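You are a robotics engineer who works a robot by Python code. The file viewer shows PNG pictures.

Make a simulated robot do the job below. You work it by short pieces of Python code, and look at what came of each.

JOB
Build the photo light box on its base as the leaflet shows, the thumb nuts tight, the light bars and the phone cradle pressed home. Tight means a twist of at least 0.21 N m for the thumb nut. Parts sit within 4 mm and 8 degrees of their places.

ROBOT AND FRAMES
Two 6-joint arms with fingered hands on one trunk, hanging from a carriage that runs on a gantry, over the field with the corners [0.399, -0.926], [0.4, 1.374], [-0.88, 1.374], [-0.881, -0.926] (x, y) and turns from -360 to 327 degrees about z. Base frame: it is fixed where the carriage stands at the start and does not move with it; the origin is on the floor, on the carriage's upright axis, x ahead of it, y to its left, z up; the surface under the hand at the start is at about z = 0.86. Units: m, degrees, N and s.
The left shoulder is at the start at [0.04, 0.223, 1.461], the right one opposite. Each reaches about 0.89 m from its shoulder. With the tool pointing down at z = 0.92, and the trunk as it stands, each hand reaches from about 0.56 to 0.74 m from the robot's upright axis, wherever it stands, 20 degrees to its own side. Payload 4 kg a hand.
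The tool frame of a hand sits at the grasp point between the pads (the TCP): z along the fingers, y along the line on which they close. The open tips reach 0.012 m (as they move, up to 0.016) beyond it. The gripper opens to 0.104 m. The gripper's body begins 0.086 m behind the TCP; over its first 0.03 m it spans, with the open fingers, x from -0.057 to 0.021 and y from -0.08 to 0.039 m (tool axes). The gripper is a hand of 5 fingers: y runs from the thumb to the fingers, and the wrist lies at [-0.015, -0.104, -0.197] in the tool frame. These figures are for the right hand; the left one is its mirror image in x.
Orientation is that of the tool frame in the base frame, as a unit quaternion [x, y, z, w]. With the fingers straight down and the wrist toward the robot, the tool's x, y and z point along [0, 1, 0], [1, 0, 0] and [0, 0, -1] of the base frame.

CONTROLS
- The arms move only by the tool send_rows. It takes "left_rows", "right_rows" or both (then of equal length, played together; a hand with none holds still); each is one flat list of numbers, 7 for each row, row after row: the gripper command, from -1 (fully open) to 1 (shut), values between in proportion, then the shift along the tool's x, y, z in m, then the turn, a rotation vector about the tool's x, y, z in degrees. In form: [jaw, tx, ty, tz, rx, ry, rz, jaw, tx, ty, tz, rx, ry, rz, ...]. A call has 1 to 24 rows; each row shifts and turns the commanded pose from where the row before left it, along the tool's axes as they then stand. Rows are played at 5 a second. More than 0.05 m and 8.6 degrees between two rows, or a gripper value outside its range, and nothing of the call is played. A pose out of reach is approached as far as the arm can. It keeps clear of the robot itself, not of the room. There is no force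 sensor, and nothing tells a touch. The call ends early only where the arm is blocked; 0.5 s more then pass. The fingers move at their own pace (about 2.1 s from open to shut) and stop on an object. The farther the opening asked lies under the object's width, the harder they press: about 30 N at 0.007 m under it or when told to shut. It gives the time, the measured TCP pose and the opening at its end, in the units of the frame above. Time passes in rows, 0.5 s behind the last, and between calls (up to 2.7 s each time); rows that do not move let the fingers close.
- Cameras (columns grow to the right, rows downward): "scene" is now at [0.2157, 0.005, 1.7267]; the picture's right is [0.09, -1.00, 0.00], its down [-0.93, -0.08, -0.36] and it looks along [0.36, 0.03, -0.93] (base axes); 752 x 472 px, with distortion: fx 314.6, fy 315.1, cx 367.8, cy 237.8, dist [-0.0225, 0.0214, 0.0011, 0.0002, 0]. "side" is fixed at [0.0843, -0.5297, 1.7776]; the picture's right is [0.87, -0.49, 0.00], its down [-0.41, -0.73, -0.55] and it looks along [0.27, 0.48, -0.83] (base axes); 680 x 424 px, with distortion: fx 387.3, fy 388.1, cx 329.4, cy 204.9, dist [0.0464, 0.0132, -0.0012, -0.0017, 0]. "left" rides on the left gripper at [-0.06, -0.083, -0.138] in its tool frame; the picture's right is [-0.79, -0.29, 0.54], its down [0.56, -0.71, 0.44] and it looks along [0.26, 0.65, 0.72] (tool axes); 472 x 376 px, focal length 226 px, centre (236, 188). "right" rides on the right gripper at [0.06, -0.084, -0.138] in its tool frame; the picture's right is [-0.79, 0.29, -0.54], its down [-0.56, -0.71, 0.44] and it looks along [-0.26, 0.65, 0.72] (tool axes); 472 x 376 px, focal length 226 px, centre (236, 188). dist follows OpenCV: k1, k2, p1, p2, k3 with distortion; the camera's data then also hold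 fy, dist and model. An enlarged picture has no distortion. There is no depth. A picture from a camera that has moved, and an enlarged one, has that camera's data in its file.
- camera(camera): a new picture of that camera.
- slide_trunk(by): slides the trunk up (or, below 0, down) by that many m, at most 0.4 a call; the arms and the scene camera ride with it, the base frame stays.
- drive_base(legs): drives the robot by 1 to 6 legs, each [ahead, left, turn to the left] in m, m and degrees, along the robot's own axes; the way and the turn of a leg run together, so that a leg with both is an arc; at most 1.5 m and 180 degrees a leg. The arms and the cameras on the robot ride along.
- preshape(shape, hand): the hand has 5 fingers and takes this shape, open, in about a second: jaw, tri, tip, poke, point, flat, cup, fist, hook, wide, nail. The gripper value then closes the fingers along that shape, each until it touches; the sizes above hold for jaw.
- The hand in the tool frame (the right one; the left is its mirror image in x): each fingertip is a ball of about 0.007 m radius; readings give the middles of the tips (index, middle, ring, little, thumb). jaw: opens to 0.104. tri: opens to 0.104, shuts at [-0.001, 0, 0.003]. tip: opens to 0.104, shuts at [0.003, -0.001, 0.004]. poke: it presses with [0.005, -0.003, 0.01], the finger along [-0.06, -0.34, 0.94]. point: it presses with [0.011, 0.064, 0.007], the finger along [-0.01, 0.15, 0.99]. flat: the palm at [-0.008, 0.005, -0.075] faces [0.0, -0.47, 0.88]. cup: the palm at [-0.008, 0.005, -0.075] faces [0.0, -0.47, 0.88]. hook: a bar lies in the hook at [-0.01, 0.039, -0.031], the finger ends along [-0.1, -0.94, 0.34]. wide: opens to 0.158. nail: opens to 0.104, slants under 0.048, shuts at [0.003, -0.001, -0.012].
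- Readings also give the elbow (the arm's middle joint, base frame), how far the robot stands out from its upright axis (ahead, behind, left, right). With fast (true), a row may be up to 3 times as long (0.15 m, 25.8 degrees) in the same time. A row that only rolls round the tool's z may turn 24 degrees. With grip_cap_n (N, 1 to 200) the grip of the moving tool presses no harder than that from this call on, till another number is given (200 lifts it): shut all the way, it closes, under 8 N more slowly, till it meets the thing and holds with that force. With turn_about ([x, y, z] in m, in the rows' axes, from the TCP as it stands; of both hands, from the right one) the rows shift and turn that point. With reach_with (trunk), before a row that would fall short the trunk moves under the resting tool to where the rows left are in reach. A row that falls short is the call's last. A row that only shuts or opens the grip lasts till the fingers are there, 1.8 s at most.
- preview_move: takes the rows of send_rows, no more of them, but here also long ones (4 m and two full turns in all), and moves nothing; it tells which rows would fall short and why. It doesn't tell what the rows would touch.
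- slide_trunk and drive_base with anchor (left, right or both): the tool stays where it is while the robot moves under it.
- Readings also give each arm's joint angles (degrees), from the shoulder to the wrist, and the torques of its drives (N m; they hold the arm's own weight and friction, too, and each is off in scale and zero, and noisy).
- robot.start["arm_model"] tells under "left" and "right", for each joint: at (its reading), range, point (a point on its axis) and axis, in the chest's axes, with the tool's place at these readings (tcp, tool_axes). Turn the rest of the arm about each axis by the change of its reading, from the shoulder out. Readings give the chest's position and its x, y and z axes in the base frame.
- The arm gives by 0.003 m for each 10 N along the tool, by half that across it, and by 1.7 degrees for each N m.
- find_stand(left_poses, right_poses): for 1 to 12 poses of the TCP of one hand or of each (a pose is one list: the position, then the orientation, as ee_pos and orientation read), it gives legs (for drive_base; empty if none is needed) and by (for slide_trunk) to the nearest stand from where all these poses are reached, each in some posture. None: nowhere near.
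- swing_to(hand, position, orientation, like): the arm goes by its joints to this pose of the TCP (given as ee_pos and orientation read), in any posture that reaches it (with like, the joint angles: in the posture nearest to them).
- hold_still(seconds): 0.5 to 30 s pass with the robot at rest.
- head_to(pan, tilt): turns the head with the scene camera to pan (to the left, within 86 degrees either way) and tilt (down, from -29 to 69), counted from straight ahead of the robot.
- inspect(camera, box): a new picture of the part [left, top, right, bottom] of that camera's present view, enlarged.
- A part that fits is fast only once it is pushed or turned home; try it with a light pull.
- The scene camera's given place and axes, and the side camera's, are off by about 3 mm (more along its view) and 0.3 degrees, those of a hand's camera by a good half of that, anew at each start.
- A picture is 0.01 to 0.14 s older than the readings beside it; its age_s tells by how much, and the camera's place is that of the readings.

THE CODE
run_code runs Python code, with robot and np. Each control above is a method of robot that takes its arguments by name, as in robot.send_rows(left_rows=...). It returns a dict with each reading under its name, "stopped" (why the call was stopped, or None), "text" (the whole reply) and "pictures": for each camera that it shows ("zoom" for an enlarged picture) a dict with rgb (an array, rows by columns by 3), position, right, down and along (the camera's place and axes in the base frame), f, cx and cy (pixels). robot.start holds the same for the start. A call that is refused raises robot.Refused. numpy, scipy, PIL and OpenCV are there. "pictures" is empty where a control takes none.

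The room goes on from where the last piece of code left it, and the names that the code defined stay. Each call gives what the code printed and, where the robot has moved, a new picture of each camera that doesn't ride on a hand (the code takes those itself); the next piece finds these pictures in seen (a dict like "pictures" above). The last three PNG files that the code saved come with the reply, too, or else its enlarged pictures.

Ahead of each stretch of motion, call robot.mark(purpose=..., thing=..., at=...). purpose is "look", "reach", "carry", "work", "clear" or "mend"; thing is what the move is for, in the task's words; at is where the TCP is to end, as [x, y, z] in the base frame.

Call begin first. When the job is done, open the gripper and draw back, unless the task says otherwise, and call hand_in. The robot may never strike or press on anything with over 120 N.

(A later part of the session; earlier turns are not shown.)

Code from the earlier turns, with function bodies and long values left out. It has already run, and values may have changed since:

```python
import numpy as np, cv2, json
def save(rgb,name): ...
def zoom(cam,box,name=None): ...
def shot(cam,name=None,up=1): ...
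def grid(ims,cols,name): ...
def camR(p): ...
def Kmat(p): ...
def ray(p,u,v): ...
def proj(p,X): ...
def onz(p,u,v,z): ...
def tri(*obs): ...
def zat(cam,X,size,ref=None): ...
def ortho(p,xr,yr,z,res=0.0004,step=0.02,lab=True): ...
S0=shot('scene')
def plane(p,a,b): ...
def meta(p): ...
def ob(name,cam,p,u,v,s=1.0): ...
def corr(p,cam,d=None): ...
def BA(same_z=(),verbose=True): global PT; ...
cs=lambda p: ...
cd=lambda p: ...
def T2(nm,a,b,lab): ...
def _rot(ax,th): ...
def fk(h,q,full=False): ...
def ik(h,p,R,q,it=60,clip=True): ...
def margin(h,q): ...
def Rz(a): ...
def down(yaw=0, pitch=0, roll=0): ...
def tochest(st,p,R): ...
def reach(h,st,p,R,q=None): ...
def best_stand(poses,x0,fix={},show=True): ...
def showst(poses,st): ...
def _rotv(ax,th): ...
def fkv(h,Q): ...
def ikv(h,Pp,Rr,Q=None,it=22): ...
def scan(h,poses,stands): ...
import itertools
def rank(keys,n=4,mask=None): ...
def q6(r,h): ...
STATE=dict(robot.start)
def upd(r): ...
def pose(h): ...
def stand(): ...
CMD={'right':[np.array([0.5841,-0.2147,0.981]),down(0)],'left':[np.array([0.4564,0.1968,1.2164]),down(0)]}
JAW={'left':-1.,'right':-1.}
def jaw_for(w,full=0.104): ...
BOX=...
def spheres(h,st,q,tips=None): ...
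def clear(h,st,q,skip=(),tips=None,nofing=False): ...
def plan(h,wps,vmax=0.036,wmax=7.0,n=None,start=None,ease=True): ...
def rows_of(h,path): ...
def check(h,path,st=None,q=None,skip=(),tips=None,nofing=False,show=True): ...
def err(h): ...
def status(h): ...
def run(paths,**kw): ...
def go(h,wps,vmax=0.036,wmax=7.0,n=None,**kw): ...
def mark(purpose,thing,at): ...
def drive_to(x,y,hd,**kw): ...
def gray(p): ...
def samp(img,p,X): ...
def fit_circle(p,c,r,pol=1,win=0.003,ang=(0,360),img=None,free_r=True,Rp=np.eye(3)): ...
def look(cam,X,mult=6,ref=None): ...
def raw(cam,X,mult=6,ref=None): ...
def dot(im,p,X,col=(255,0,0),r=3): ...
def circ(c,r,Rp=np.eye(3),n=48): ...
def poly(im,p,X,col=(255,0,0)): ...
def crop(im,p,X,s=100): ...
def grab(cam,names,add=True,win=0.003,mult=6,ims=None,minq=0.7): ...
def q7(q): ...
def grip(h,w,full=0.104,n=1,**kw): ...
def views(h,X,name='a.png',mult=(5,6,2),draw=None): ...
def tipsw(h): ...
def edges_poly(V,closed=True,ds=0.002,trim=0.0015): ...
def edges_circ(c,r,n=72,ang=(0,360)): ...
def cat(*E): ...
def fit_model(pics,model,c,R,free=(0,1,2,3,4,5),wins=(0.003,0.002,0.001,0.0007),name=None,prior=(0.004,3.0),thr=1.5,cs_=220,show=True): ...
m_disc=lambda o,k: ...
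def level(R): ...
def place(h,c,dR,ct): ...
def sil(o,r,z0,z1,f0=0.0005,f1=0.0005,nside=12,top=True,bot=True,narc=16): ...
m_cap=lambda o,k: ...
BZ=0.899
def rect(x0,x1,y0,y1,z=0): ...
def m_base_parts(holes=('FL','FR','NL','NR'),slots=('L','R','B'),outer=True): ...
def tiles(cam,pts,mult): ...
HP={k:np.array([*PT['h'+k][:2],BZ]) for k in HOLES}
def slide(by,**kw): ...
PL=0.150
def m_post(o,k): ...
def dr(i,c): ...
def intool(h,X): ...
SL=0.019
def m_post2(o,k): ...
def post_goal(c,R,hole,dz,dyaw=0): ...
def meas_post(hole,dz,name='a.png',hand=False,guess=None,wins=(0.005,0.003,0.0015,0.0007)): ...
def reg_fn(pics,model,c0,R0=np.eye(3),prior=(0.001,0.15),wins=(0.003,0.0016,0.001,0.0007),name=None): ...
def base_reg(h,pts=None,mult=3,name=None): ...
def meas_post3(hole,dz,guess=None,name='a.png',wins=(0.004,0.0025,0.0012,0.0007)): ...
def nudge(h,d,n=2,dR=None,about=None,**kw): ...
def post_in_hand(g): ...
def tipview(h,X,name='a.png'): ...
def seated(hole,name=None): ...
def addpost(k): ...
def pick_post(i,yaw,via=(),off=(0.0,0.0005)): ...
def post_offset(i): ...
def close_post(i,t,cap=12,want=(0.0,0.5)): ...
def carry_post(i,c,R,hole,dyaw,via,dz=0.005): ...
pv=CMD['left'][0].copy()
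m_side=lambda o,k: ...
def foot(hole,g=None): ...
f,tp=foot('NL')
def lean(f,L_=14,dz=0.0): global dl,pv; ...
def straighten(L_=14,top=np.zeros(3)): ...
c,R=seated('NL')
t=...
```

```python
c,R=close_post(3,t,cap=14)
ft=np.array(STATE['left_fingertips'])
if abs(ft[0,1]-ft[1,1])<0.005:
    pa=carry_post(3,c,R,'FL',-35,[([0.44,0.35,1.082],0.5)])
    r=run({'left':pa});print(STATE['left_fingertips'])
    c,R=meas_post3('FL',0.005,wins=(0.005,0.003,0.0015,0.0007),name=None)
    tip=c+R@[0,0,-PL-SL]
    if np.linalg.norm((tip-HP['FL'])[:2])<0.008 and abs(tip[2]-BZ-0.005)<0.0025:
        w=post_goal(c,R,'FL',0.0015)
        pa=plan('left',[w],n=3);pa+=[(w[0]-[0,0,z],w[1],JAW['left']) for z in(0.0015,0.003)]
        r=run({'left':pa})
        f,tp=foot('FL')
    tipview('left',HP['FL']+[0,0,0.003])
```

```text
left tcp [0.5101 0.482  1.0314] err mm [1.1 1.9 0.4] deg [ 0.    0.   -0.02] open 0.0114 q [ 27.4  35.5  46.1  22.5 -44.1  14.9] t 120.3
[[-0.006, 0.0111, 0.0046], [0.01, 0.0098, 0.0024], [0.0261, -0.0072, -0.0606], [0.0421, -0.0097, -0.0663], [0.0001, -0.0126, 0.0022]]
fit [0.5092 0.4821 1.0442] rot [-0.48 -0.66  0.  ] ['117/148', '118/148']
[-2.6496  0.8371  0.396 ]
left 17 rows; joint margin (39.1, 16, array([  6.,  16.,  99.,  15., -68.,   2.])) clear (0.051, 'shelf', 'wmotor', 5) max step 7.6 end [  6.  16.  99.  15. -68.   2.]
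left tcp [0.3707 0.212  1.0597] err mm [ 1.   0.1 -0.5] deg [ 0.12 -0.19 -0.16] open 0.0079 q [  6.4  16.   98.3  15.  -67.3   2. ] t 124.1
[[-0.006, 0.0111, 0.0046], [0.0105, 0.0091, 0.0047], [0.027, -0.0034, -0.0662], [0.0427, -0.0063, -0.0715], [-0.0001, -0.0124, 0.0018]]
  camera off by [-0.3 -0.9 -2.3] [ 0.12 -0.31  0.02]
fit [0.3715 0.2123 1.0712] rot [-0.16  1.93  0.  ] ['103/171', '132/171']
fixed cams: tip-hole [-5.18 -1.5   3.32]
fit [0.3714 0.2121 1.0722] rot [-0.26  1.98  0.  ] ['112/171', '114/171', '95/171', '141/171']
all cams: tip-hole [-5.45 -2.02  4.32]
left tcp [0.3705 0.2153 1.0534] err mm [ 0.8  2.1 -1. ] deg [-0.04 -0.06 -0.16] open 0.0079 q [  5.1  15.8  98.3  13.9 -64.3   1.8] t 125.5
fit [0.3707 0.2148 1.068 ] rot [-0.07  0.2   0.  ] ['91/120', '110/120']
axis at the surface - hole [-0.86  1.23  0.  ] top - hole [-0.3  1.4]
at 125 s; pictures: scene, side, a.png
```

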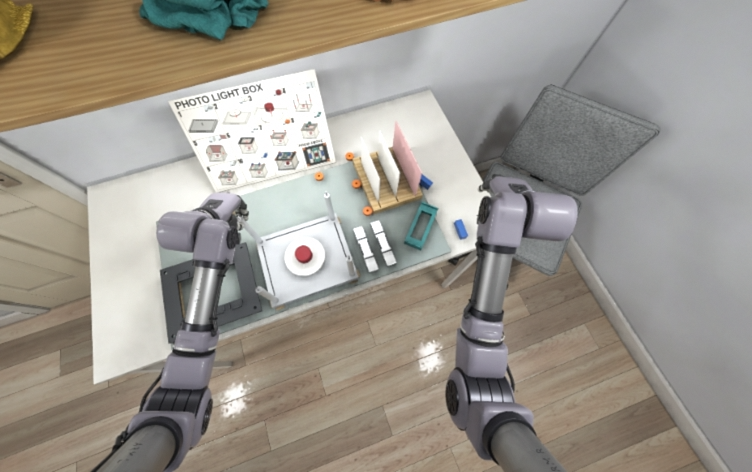

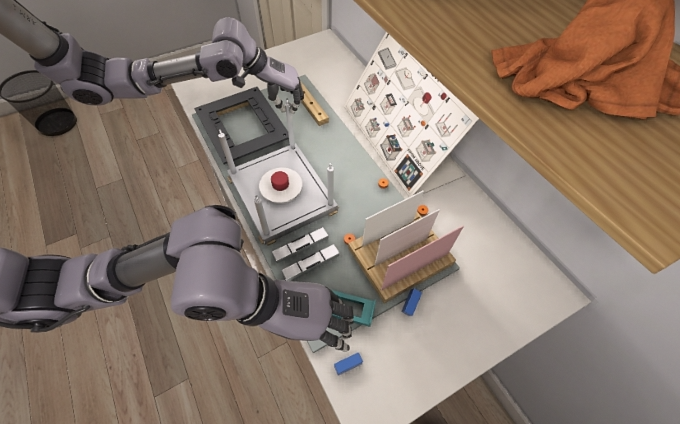

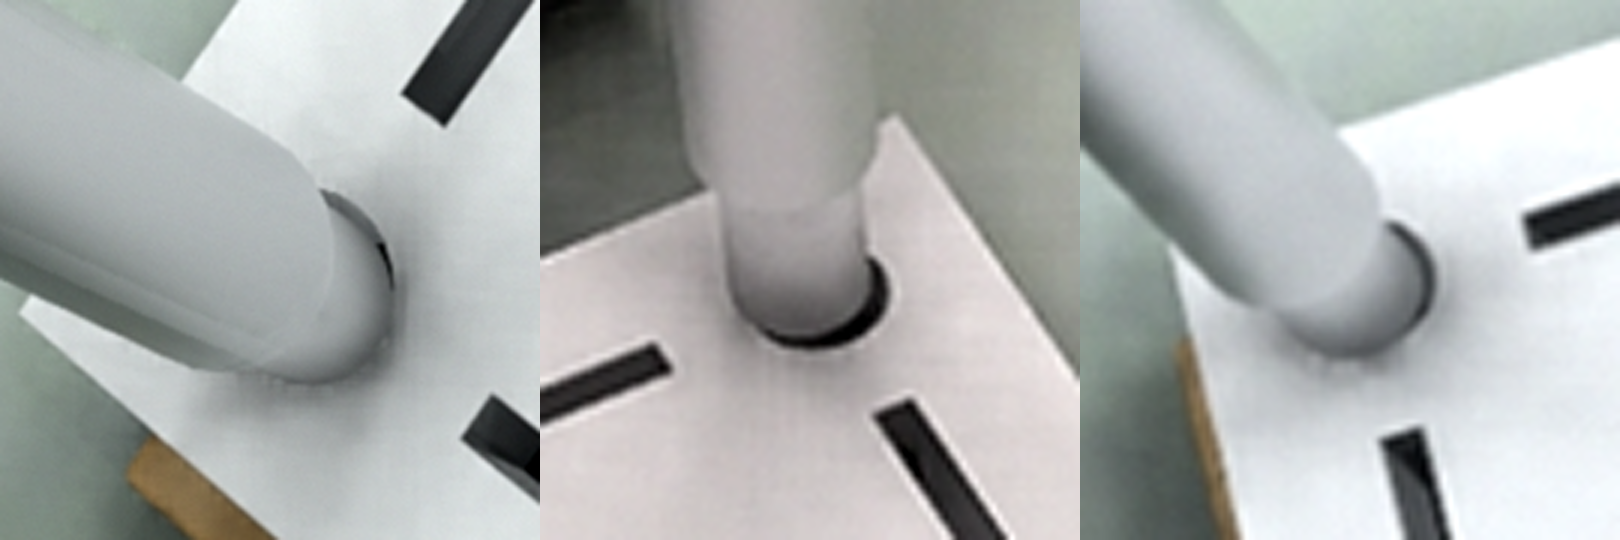

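```python
lean(f,11,-0.6)
f2,tp2=foot('FL',(HP['FL']+dl*0.011+[0,0,PL+SL],_rot(np.cross([0,0,1.],dl),0.065)))
if np.linalg.norm(f2[:2]-[0,0.0004])<0.0016:
    r=straighten(11,tp-[0,0.0004,0])
tipview('left',HP['FL']+[0,0,0.003])
```

```text
left tcp [0.3775 0.2065 1.053 ] err mm [-0.1  1.  -0.8] deg [ 0.05  0.01 -0.  ] open 0.0079 q [  6.9  14.5  96.4  12.9 -64.5   1.1] t 126.6
fit [0.3784 0.2062 1.068 ] rot [2.35 2.18 0.01] ['82/120', '106/120']
axis at the surface - hole [ 1.03 -0.24  0.  ] top - hole [ 7.5 -7.2]
left tcp [0.37   0.212  1.0468] err mm [ 0.4 -0.5 -1.1] deg [ 0.02 -0.15 -0.16] open 0.0087 q [  5.1  15.2  97.2  13.4 -63.3   1.4] t 128.0
at 128 s; pictures: scene, side, a.png
```

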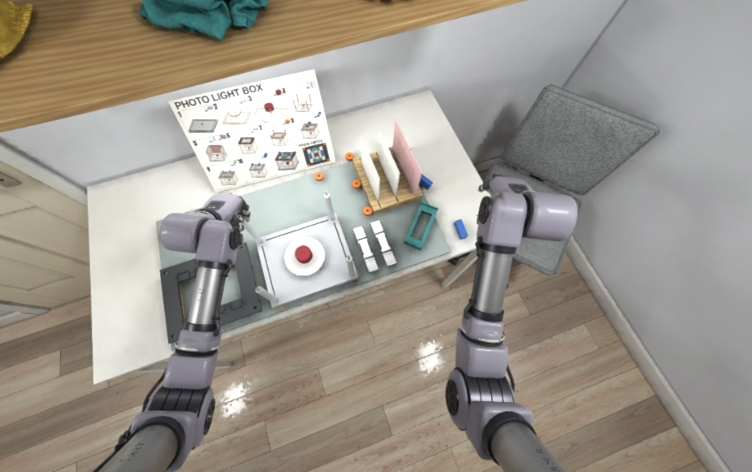

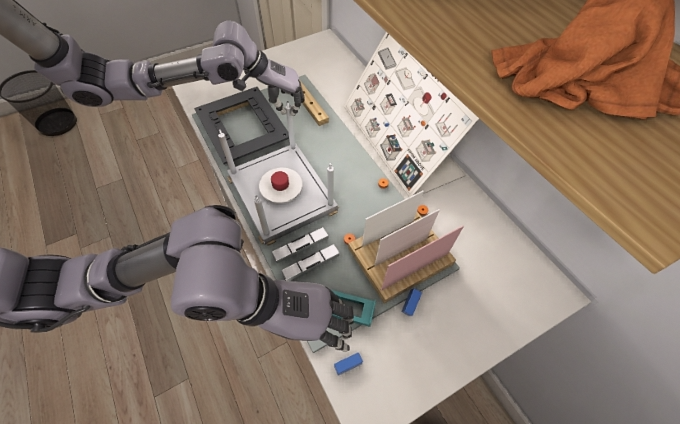

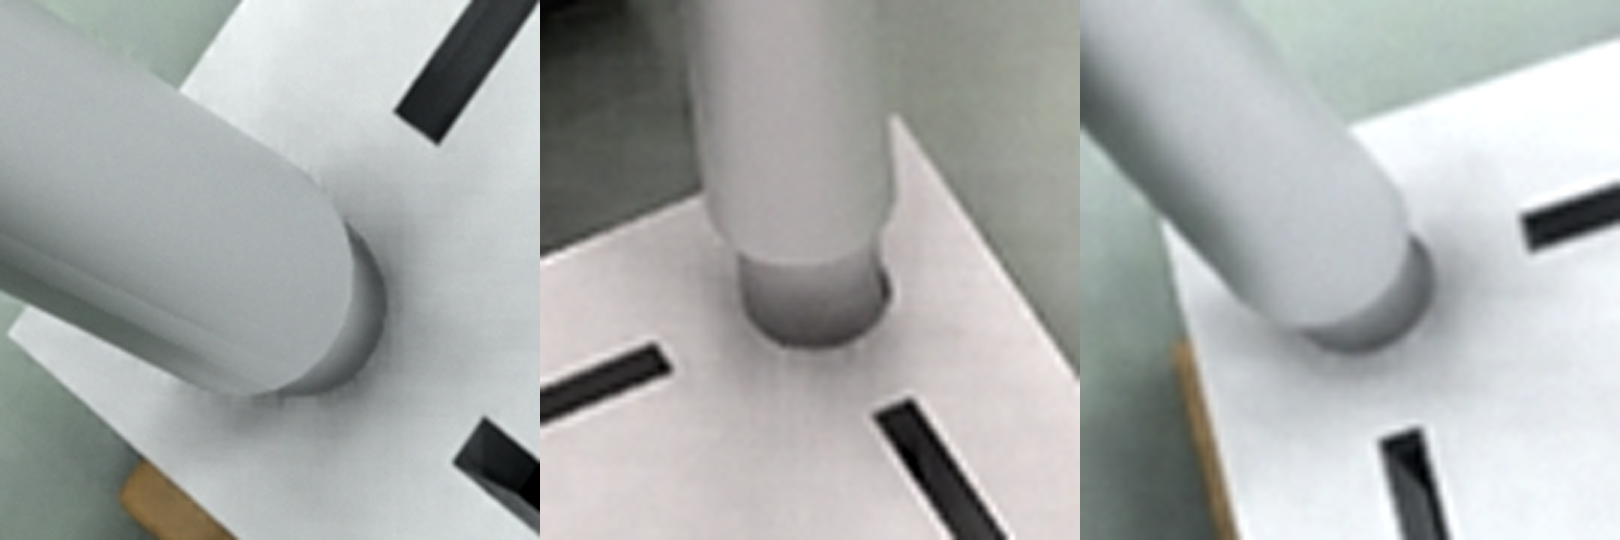

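```python
r=nudge('left',[0,0,-14.5],n=4)
c,R=seated('FL')
if abs(c[2]-1.0483)<0.0015:
    p0,R0_=CMD['left'];jo=jaw_for(0.04);p1=p0+[0,0,0.001]
    mark('clear','post',p0+[0,0.09,0.08])
    st_=(p1,R0_,jo)
    r=run({'left':[st_,st_]+plan('left',[(p1+[0,0,0.05],),(p1+[-0.02,0.10,0.085],down(-25))],start=st_)});addpost('FL')
    for k in HP: seated(k)
ST=np.array(list(itertools.product((-0.2,-0.12,-0.05,0.02,0.1),(0.0,0.1,0.2,0.3,0.4),(-30,-15,0,15),(1.532,))))
yaws=(90,-90)
tg3={'w1':[0.455,-0.171,1.03],'w2':[0.455,-0.231,1.03],'pink':[0.455,-0.291,1.03],'R':[0.276,-0.016,1.04],'Rhi':[0.276,-0.05,1.09],'Lhi':[0.276,0.2135,1.09],'L':[0.276,0.2135,1.02]}
MM={k:scan('right',[(v,down(y)) for y in yaws],ST) for k,v in tg3.items()}
MM['B']=scan('right',[([0.371,0.099,1.04],down(0))]*2,ST)
for yi in(0,1):
    print('yaw',yaws[yi])
    for keys in(list(MM),['w1','Rhi','Lhi','L'],['w2','pink','R','B'],['w1','w2','pink','R','Rhi']):
        m=np.min([MM[k][yi] for k in keys],0);print(keys)
        for i in np.argsort(-m)[:3]:print('   ',ST[i].round(2),[int(MM[k][yi,i]) for k in keys])
```

```text
left tcp [0.3721 0.2132 1.0333] err mm [ 2.5  0.7 -0.1] deg [ 0.02 -0.15 -0.16] open 0.0089 q [  5.1  14.8  94.9  13.3 -61.    0.8] t 129.1
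fit [0.3711 0.2133 1.0479] rot [ 0.31 -0.09  0.  ] ['94/148', '121/148']
FL top [ 0.2 -0.  -1.1] foot [ 0.4  0.8 -1.1]
left tcp [0.3511 0.3133 1.1176] err mm [ 1.5  0.8 -1.8] deg [-0.29 -0.18 -0.07] open 0.0401 q [ -7.6  43.8 111.9  33.8 -62.3  16.6] t 131.6
fit [0.371  0.2131 1.0482] rot [ 0.19 -0.07 -0.  ] ['114/148', '129/148']
FL top [ 0.1 -0.3 -0.8] foot [ 0.2  0.2 -0.8]
fit [ 0.3707 -0.0167  1.0477] rot [ 0.08 -0.05  0.  ] ['109/148', '127/148']
FR top [-0.3 -0.3 -1.3] foot [-0.1 -0.1 -1.3]
fit [0.1811 0.2135 1.0487] rot [ 0.11 -0.06  0.  ] ['135/148', '126/148']
NL top [-0.2 -0.1 -0.3] foot [-0.1  0.2 -0.3]
fit [ 0.181  -0.0166  1.0487] rot [ 0.09 -0.05  0.  ] ['138/148', '111/148']
NR top [-0.3 -0.4 -0.3] foot [-0.1 -0.2 -0.3]
yaw 90
['w1', 'w2', 'pink', 'R', 'Rhi', 'Lhi', 'L', 'B']
    [0.02 0.3  0.   1.53] [15, 14, -25, 21, 17, -32, -2, 3]
    [-0.05  0.2  15.    1.53] [31, 28, 22, 16, -11, -33, -7, 0]
    [-0.2   0.1  15.    1.53] [-5, -18, -35, 20, 19, -13, 1, 1]
['w1', 'Rhi', 'Lhi', 'L']
    [-0.12  0.2  15.    1.53] [23, 21, 2, 6]
    [-0.05  0.3   0.    1.53] [-6, 27, -9, 4]
    [-0.2   0.1  15.    1.53] [-5, 19, -13, 1]
['w2', 'pink', 'R', 'B']
    [-0.05  0.2  15.    1.53] [28, 22, 16, 0]
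    [0.1  0.3  0.   1.53] [20, 14, 12, -4]
    [0.02 0.3  0.   1.53] [14, -25, 21, 3]
['w1', 'w2', 'pink', 'R', 'Rhi']
    [-0.12  0.1  15.    1.53] [24, 24, 22, 21, 17]
    [0.02 0.2  0.   1.53] [16, 16, 15, 15, 8]
    [-0.12  0.   15.    1.53] [23, 24, 24, 11, 7]
yaw -90
['w1', 'w2', 'pink', 'R', 'Rhi', 'Lhi', 'L', 'B']
    [-0.12  0.4  15.    1.53] [38, 24, -17, 11, 8, 3, 6, 31]
    [-0.05  0.4  15.    1.53] [31, 39, 37, 12, 12, -20, -1, 22]
    [-0.2   0.3  15.    1.53] [17, -4, -24, 10, 2, -9, 1, 30]
['w1', 'Rhi', 'Lhi', 'L']
    [-0.12  0.4  15.    1.53] [38, 8, 3, 6]
    [-0.2   0.3  15.    1.53] [17, 2, -9, 1]
    [-0.2   0.4  15.    1.53] [-18, 8, 5, 12]
['w2', 'pink', 'R', 'B']
    [0.02 0.4  0.   1.53] [37, 43, 19, 20]
    [ 0.02  0.4  15.    1.53] [41, 46, 17, 17]
    [  0.1    0.4  -15.     1.53] [38, 45, 19, 16]
['w1', 'w2', 'pink', 'R', 'Rhi']
    [  0.1    0.4  -15.     1.53] [33, 38, 45, 19, 18]
    [  0.02   0.4  -15.     1.53] [30, 35, 15, 15, 19]
    [-0.05  0.4  15.    1.53] [31, 39, 37, 12, 12]
at 132 s; pictures: scene, side, 760_zoom.png, 762_zoom.png, 764_zoom.png
```

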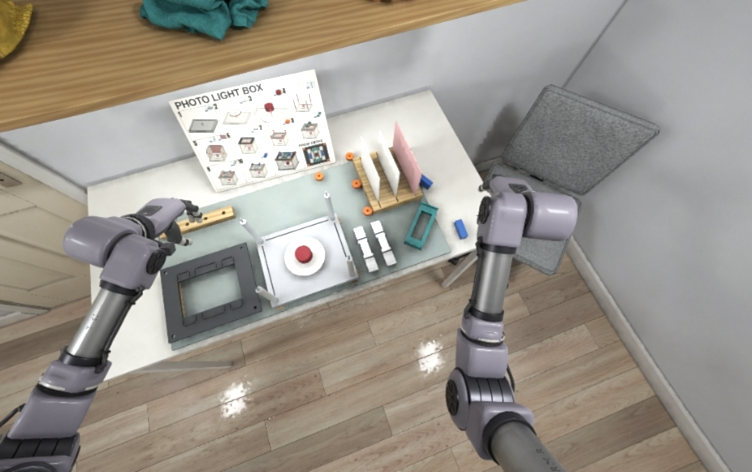

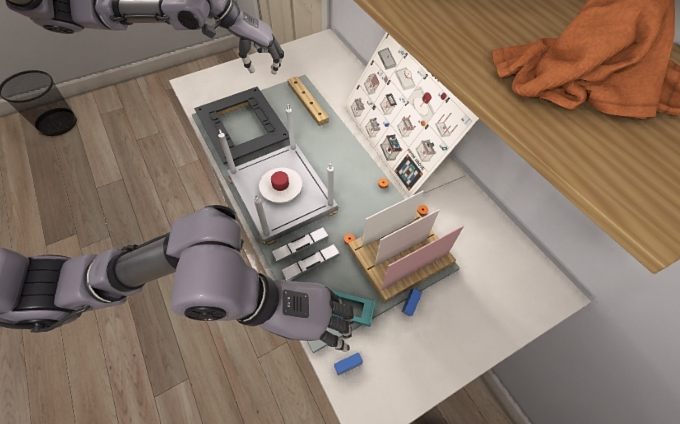

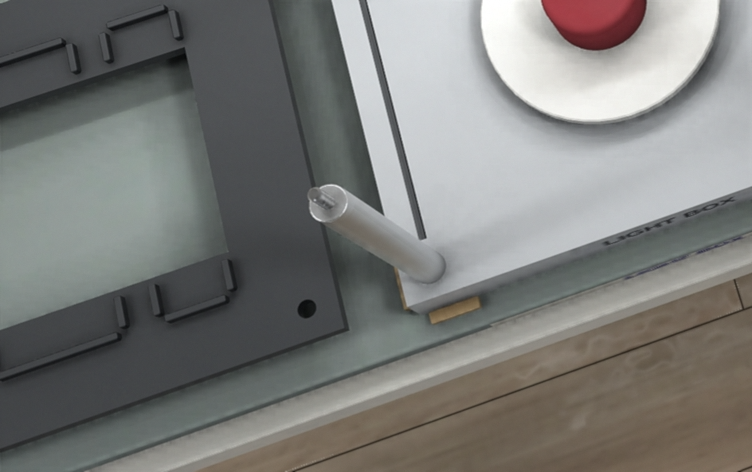

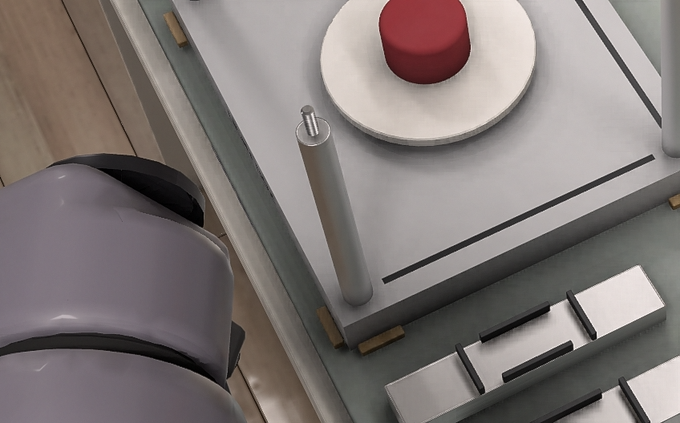

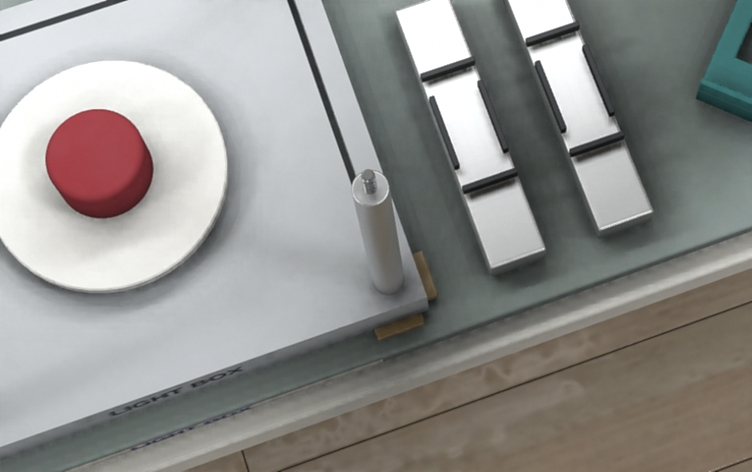

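```python
ST=np.array(list(itertools.product((-0.22,-0.16,-0.1,-0.04,0.02),(-0.1,-0.02,0.06,0.14,0.22,0.3),(15,25,35,45),(1.532,))))
MM={k:scan('right',[(v,down(90))],ST) for k,v in tg3.items()}
MM['B']=scan('right',[([0.371,0.099,1.04],down(0))],ST);MM['Bout']=scan('right',[([0.49,0.02,1.05],down(30))],ST)
for keys in(list(MM),['w1','Rhi','Lhi','L'],['w2','pink','R','B','Bout'],['w1','w2','pink','R','Rhi']):
    m=np.min([MM[k][0] for k in keys],0);print(keys)
    for i in np.argsort(-m)[:4]:print('   ',ST[i].round(2),[int(MM[k][0,i]) for k in keys])
def m_panel(L_,H_,T_=0.003,zmin=None):
    def f(o,k):
        # origin: middle of the top edge; x along, y across. Outline as seen from o
        sg=np.sign(o[1]);z0=-H_ if zmin is None else zmin;E=[]
        E.append(edges_poly([[-L_/2,-sg*T_/2,0],[L_/2,-sg*T_/2,0]],False,0.004))
        for sx in(1,-1):
            y=-sg*T_/2 if sx*o[0]>L_/2 else sg*T_/2
            E.append(edges_poly([[sx*L_/2,y,-0.002],[sx*L_/2,y,z0]],False,0.003))
        if zmin is None:E.append(edges_poly([[-L_/2,sg*T_/2,-H_],[L_/2,sg*T_/2,-H_]],False,0.003))
        return cat(*E)
    return f
PAN={}
for nm,y,L_ in(('w1',-0.171,0.16),('w2',-0.231,0.16),('pink',-0.291,0.2)):
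    X=np.array([0.4555,y,1.0345]);mid=X-[0,0,0.06]
    PAN[nm]=fit_model([look('side',mid,4.5),look('scene',mid,6)],m_panel(L_,0.15,zmin=-0.13),X,np.eye(3),wins=(0.002,0.0012,0.0007),name='a.png' if nm=='w1' else 'b.png')
```

```text
['w1', 'w2', 'pink', 'R', 'Rhi', 'Lhi', 'L', 'B', 'Bout']
    [-0.22 -0.02 45.    1.53] [54, 53, 42, 26, 18, 21, 21, 21, 49]
    [-0.22 -0.1  45.    1.53] [50, 53, 54, 30, 20, 13, 14, 14, 38]
    [-0.16 -0.02 45.    1.53] [39, 31, 19, 17, 10, 11, 13, 13, 45]
    [-0.16  0.06 35.    1.53] [49, 48, 43, 20, 13, 9, 11, 12, 44]
['w1', 'Rhi', 'Lhi', 'L']
    [-0.22 -0.02 45.    1.53] [54, 18, 21, 21]
    [-0.22  0.06 35.    1.53] [37, 22, 18, 19]
    [-0.22 -0.1  45.    1.53] [50, 20, 13, 14]
    [-0.16 -0.02 45.    1.53] [39, 10, 11, 13]
['w2', 'pink', 'R', 'B', 'Bout']
    [-0.22 -0.02 45.    1.53] [53, 42, 26, 21, 49]
    [-0.22 -0.1  45.    1.53] [53, 54, 30, 14, 38]
    [-0.16 -0.02 45.    1.53] [31, 19, 17, 13, 45]
    [-0.16  0.06 45.    1.53] [17, 19, 12, 24, 40]
['w1', 'w2', 'pink', 'R', 'Rhi']
    [-0.22 -0.1  35.    1.53] [36, 37, 37, 29, 25]
    [-0.22 -0.02 35.    1.53] [37, 37, 35, 32, 23]
    [-0.22 -0.1  45.    1.53] [50, 53, 54, 30, 20]
    [-0.16 -0.02 25.    1.53] [31, 32, 32, 22, 18]
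fit [ 0.456  -0.1712  1.034 ] rot [0.04 0.28 0.15] ['90/124', '84/124']
fit [ 0.4561 -0.2311  1.0339] rot [0.08 0.08 0.27] ['116/124', '83/124']
fit [ 0.4553 -0.2911  1.0341] rot [-0.3  -0.35 -0.21] ['75/134', '127/134']
at 132 s; pictures: a.png, b.png
```

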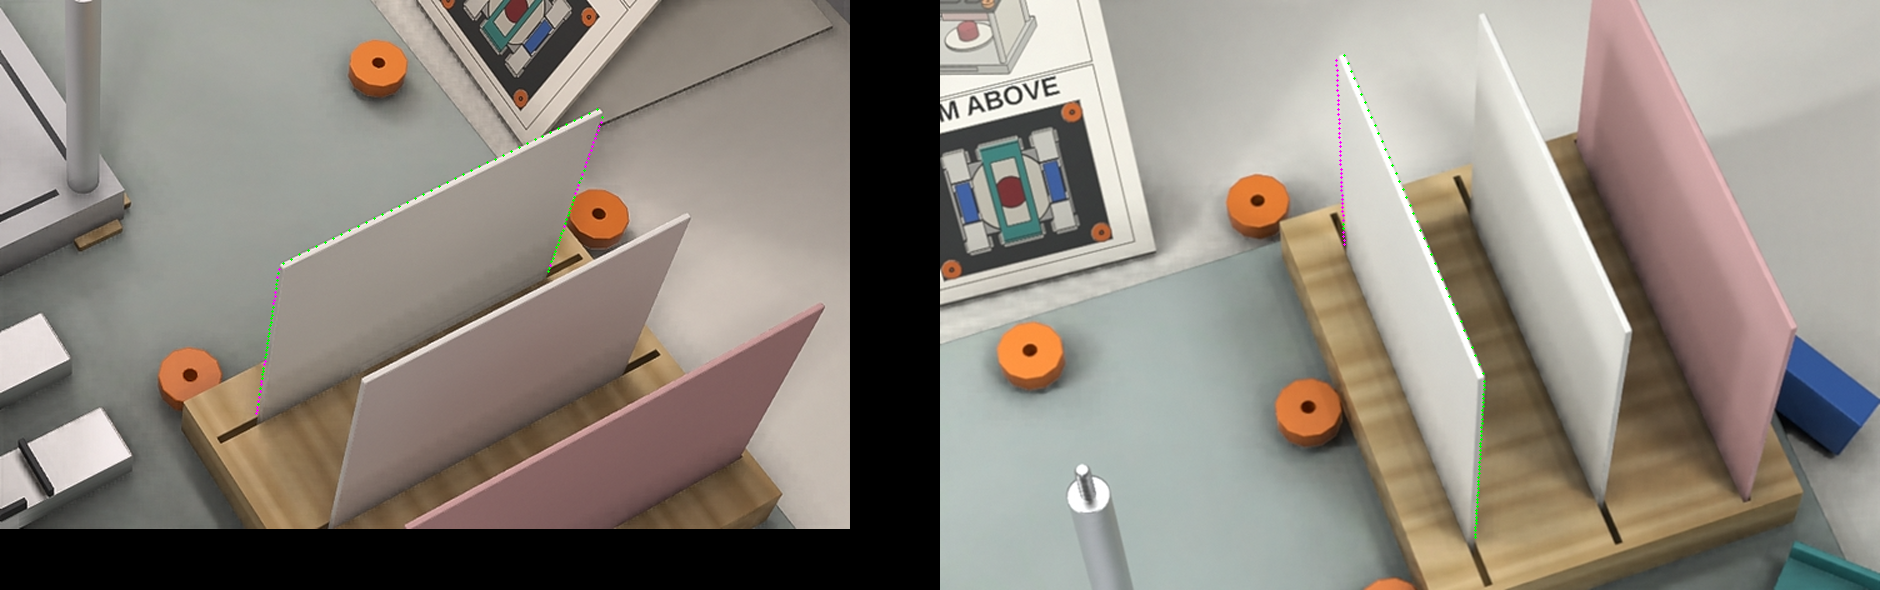

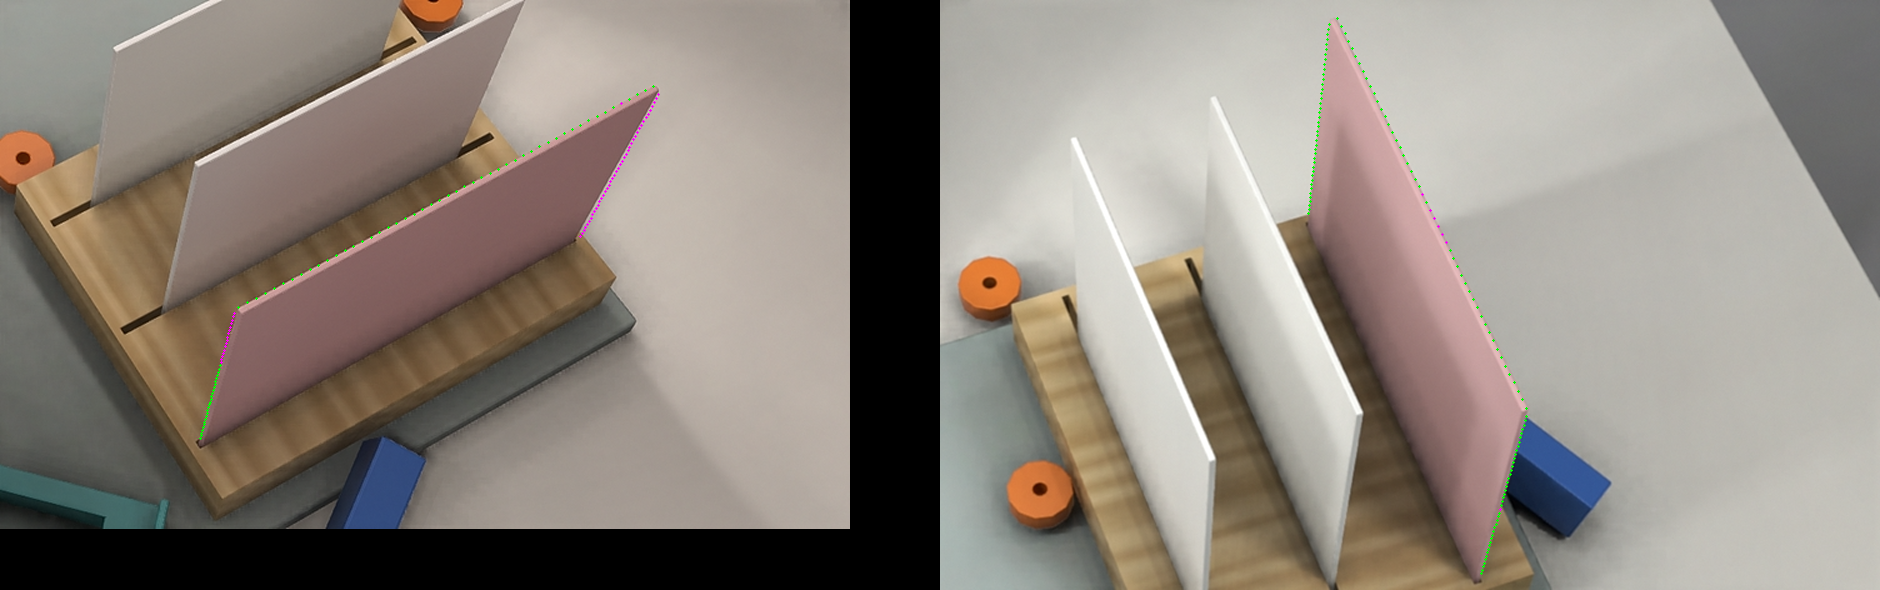

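```python
def check_drive(x,y,hd):
    s=stand()
    for h in CMD:
        print(h,min([clear(h,s+(np.array([x,y,hd,s[3]])-s)*k,q6(STATE,h)) for k in np.linspace(0,1,12)]))
check_drive(-0.235,-0.02,45)
mark('reach','white side panel',[0.456,-0.171,1.024])
r=drive_to(-0.235,-0.02,45)
r=upd(robot.preshape(shape='tri',hand='right'));JAW['right']=-1.;print(STATE['right_fingertips'])
TIPS_R=np.array([[0.008,0.025,0.004],[-0.01,0.025,0.004],[-0.026,-0.005,-0.06],[-0.042,-0.008,-0.066],[0,-0.025,0.003]])
def pick_panel(nm,via=()):
    Rg=down(90);s=PAN[nm][0];g=np.array([s[0],s[1],1.024])-Rg@[-0.001,0,0];jo=jaw_for(0.036)
    mark('reach','panel',g)
    pa=plan('right',list(via)+[(g+[-0.005,0,0.045],Rg,jo),(g,Rg,jo)],vmax=0.038);check('right',pa,tips=TIPS_R,skip=(nm,));return pa
pa=pick_panel('w1',[([0.42,-0.08,1.10],down(80),jaw_for(0.05))])
```

```text
right (0.075, 'postFL', 'f0')
left (0.077, 'postFL', 'f0')
stand [-0.2365 -0.019  44.6354  1.5319] [-0.2353, -0.0174, 44.7]
right tcp [0.3199 0.2004 1.1545] err mm [-1.  -0.  -1.4] deg [ 0.04  0.11 -0.05] open 0.1038 q [ 17.2  -6.8 105.2  -6.4 -85.2  -1.8] t 135.1
left tcp [-0.221   0.6233  1.1183] err mm [ 0.7  4.3 -2. ] deg [ 0.17 -0.19 -0.15] open 0.0401 q [ -7.6  43.9 111.9  33.9 -62.3  16.6] t 135.1
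[[0.0107, 0.0585, 0.0033], [-0.0095, 0.0589, 0.0045], [-0.0258, -0.0069, -0.0527], [-0.042, -0.0107, -0.057], [-0.0003, -0.0588, 0.0022]]
right 17 rows; joint margin (17.9, 0, array([ 17.,  -5., 106.,  -4., -86.,  -2.])) clear (0.014, 'shelf', 'wmotor', 7) max step 13.3 end [  2.  56.  65.  94. -66. -78.]
at 136 s; pictures: scene, side
```

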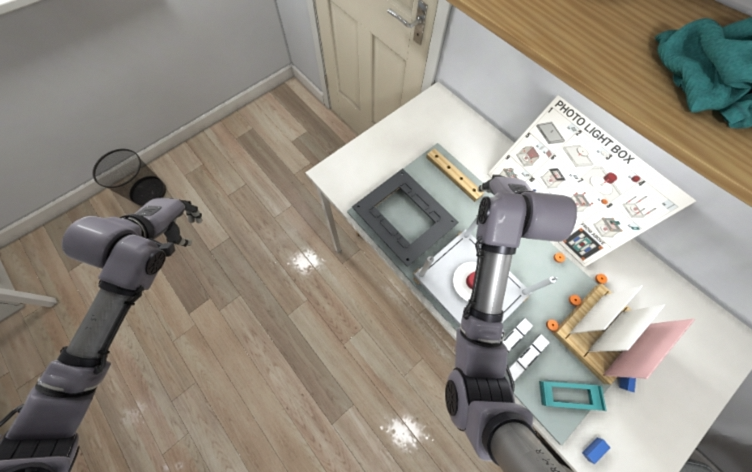

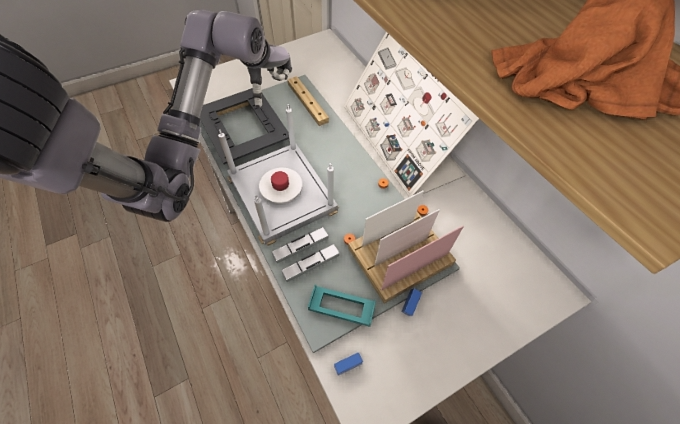

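```python
S3=shot('scene')
a=zoom('scene',[440,0,560,75]);b=zoom('scene',[640,130,752,200]);c_=zoom('side',[370,10,480,80]);d_=zoom('side',[580,215,680,285])
grid([a['rgb'],b['rgb'],c_['rgb'],d_['rgb']],2,'a.png')
MB=m_base_parts(holes=())
f=base_reg('right',name='b.png')
pa=pick_panel('w1',[([0.30,0.02,1.105],down(65),jaw_for(0.06)),([0.38,-0.13,1.072],down(85),jaw_for(0.04))])
```

```text
camera off by [-1.  -1.2 -0.5] [-0.11  0.    0.04]
right 18 rows; joint margin (17.1, 0, array([ 16.,  -6., 107.,  -5., -86.,  -2.])) clear (0.019, 'w2', 'f4', 17) max step 21.5 end [  2.  56.  65.  94. -66. -78.]
at 136 s; pictures: a.png, b.png
```

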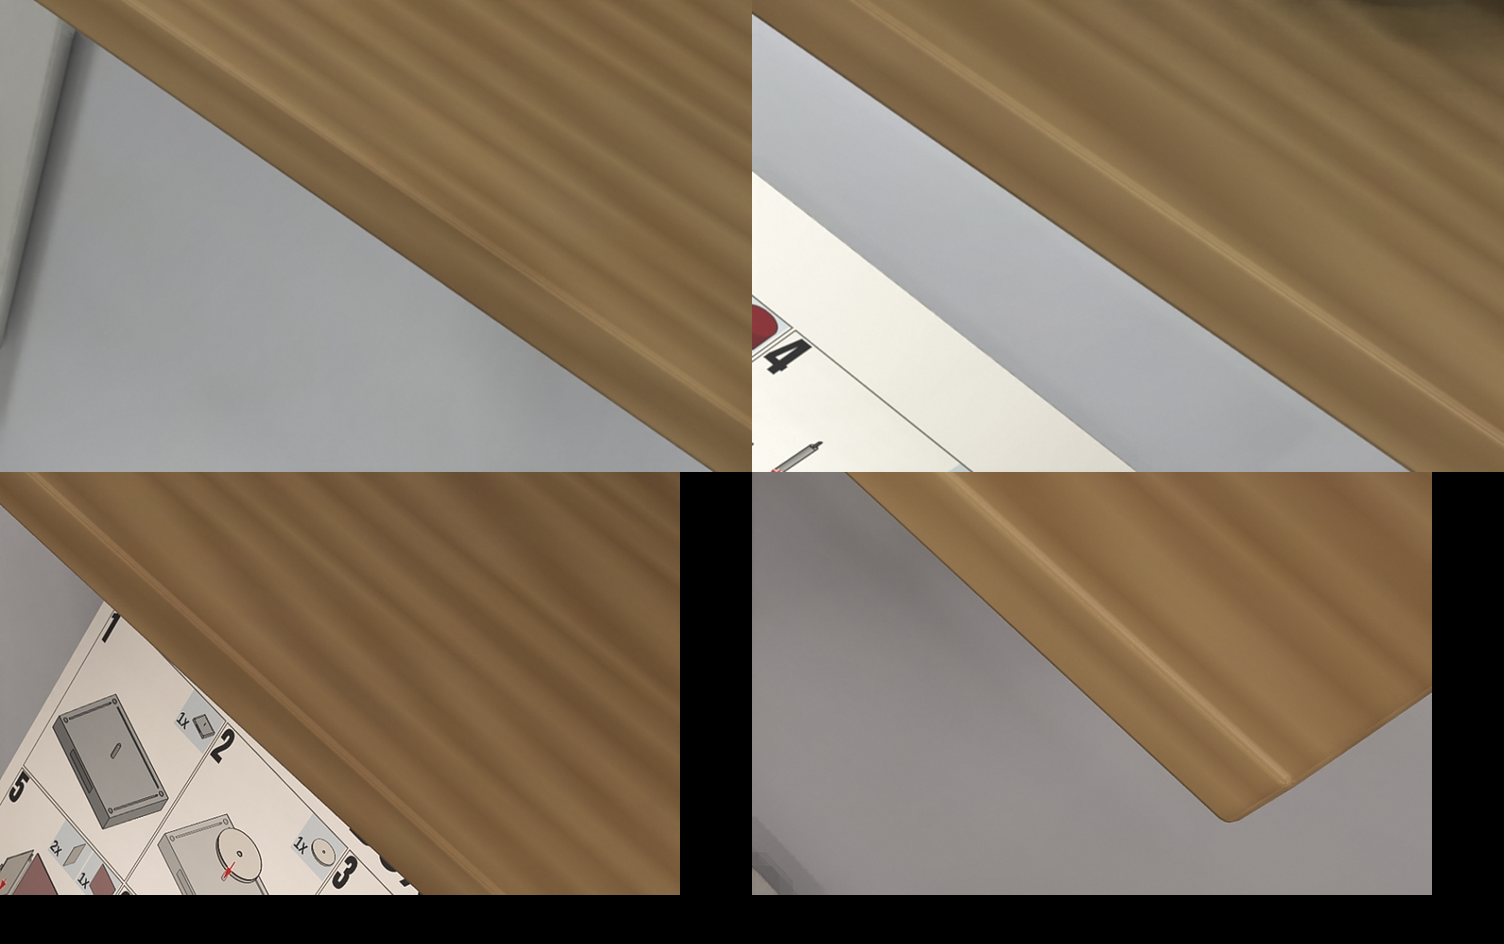

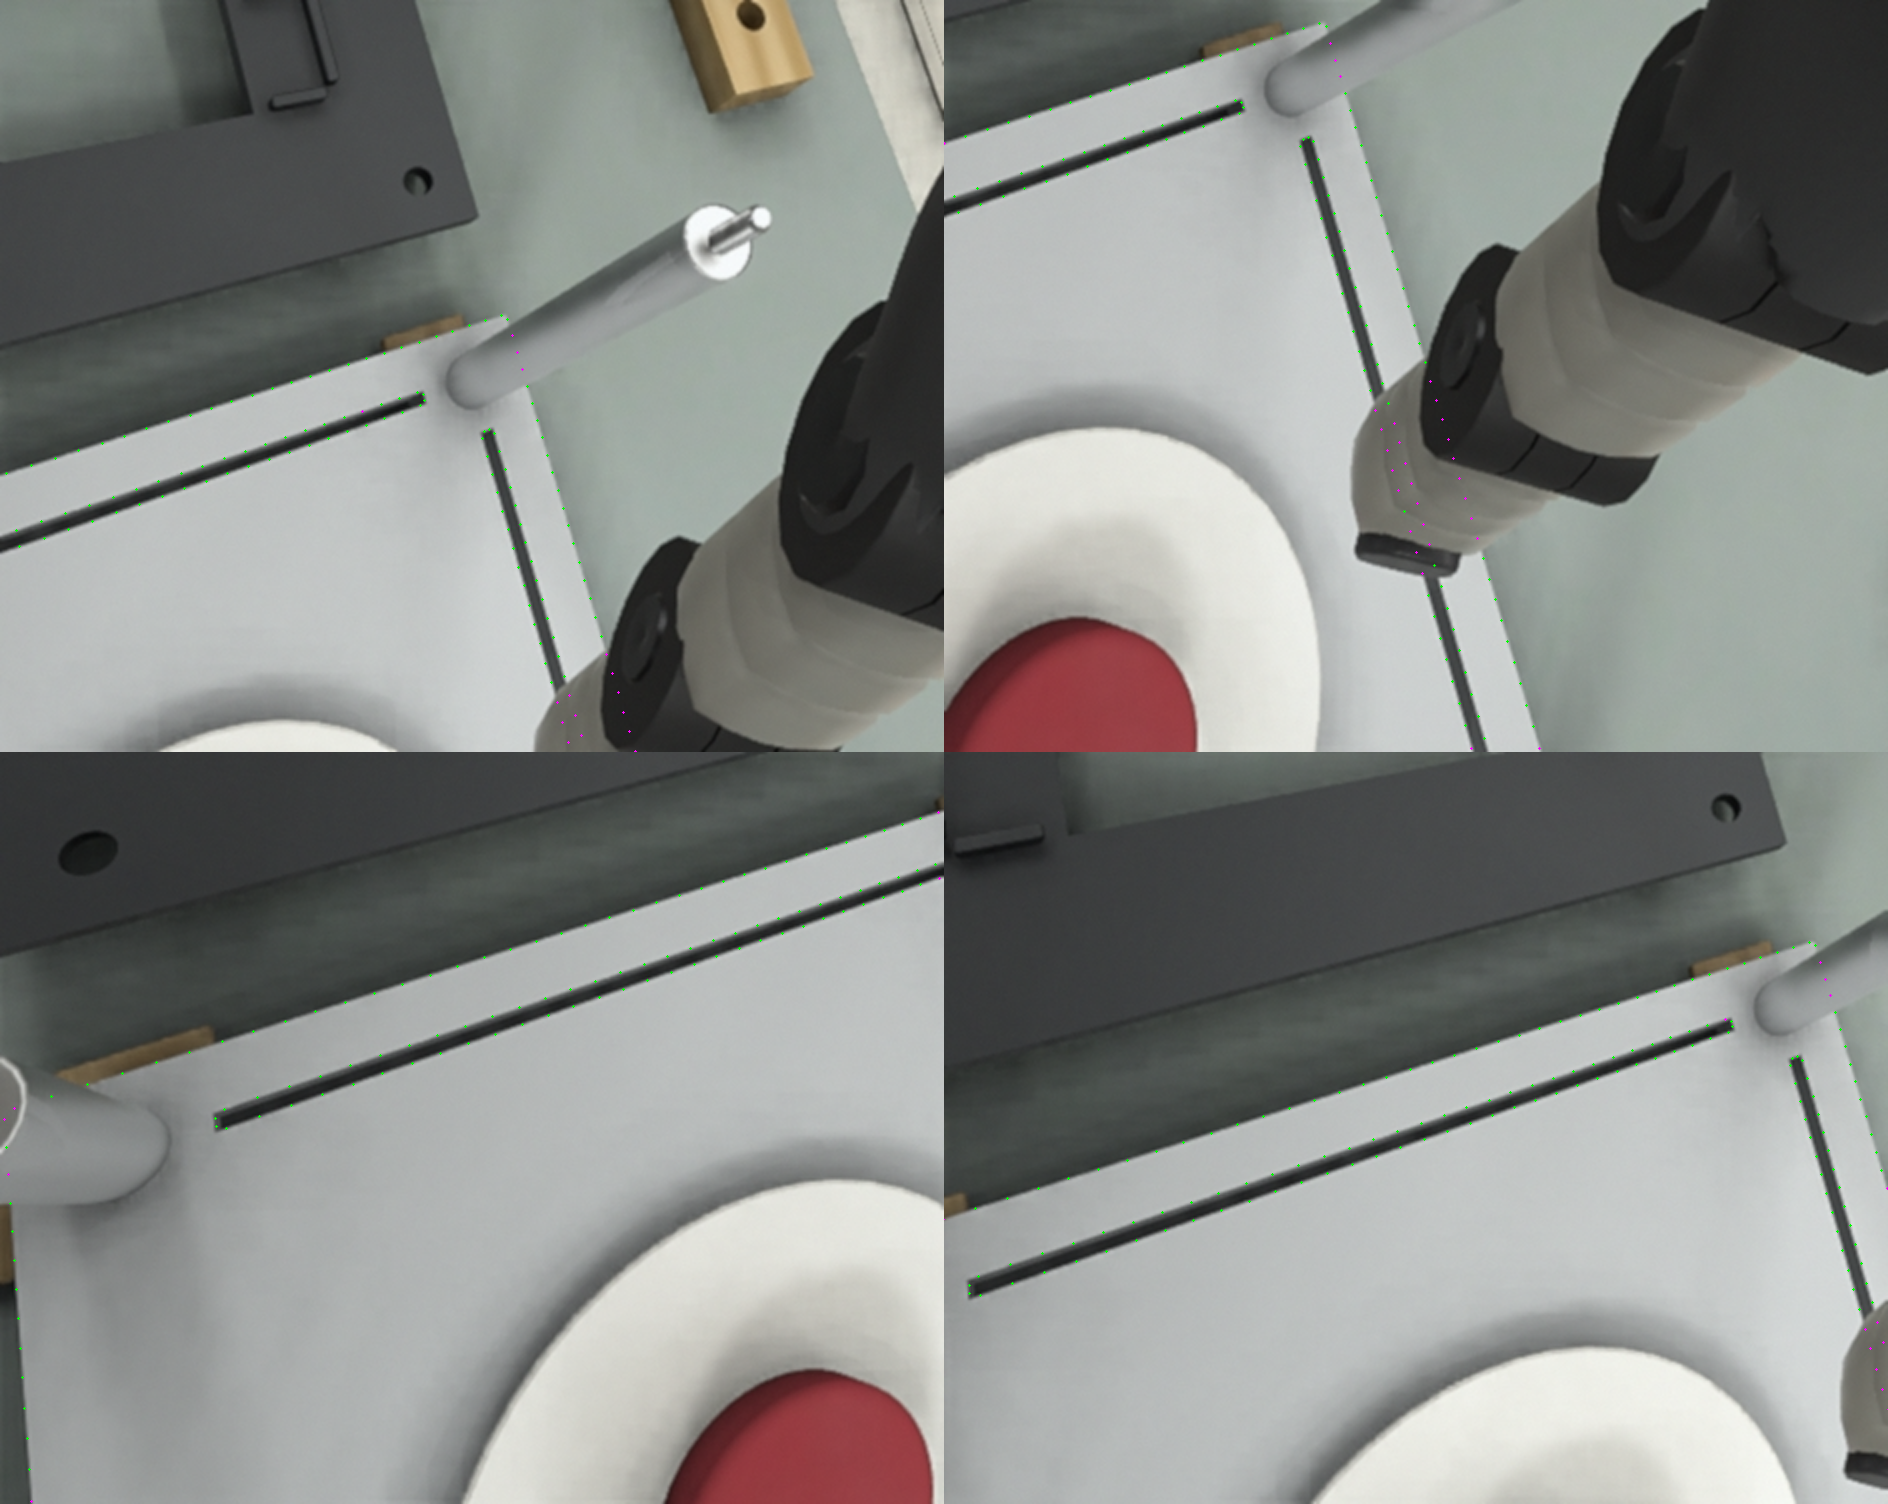

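```python
A=[];bb=[]
for p_,u,v in((cs(a),100,47),(cs(a),700,462),(cs(b),20,29),(cs(b),640,457),(cd(c_),20,52),(cd(d_),300,191),(cs(S0),100,131.5),(cs(S0),700,174)):
    o,d=ray(p_,u,v);n=np.array([d[2],-d[0]]);n/=np.linalg.norm(n);A.append(n);bb.append(n@o[[0,2]])
sol=np.linalg.lstsq(np.array(A),np.array(bb),rcond=None)[0];print('shelf edge x,z',sol,np.array(A)@sol-bb)
BOX['shelf']=([sol[0]-0.005,-0.6,sol[1]-0.005],[0.9,1.2,1.43])
pa=pick_panel('w1',[([0.30,0.02,1.105],down(62),jaw_for(0.06)),([0.385,-0.12,1.075],down(80),jaw_for(0.04))])
print(min(clear('right',stand(),reach('right',stand(),w[0],w[1])[1],skip=[k for k in BOX if k!='shelf']) for w in pa))
r=run({'right':pa});print(STATE['right_fingertips'])
def panel_offset(nm,L_):
    X=PAN[nm][0];pics=[look('right',X-[0.04,0,0.02],2.5),look('right',X-[0.06,0,0.09],3)]
    c,R=fit_model(pics,m_panel(L_,0.15,zmin=-0.13),X,np.eye(3),free=(0,1,2),name='a.png',prior=(0.0015,1));t=intool('right',c)*1000;print('in tool',t);return t
t=panel_offset('w1',0.1595)
```

```text
shelf edge x,z [0.4729 1.3791] [-0.0001  0.0003  0.0001  0.0006 -0.0009 -0.0009  0.0013 -0.0003]
right 18 rows; joint margin (17.0, 0, array([ 16.,  -6., 107.,  -5., -86.,  -2.])) clear (0.019, 'postFR', 'f1', 9) max step 19.9 end [  2.  56.  65.  94. -66. -78.]
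(0.059, 'shelf', 'fore')
right tcp [ 0.4542 -0.169   1.0219] err mm [-0.8  2.2 -2.1] deg [ 0.11 -0.11  0.  ] open 0.0368 q [  1.1  55.6  66.   94.6 -65.4 -77.5] t 140.1
[[0.0079, 0.0247, 0.0042], [-0.0097, 0.0251, 0.0045], [-0.0258, -0.0069, -0.0561], [-0.0426, -0.0099, -0.0617], [-0.0005, -0.0259, 0.0032]]
fit [ 0.4557 -0.1738  1.0336] rot [0. 0. 0.] ['61/123', '50/123']
in tool [ -1.5452  -4.8147 -11.754 ]
at 140 s; pictures: scene, side, a.png
```

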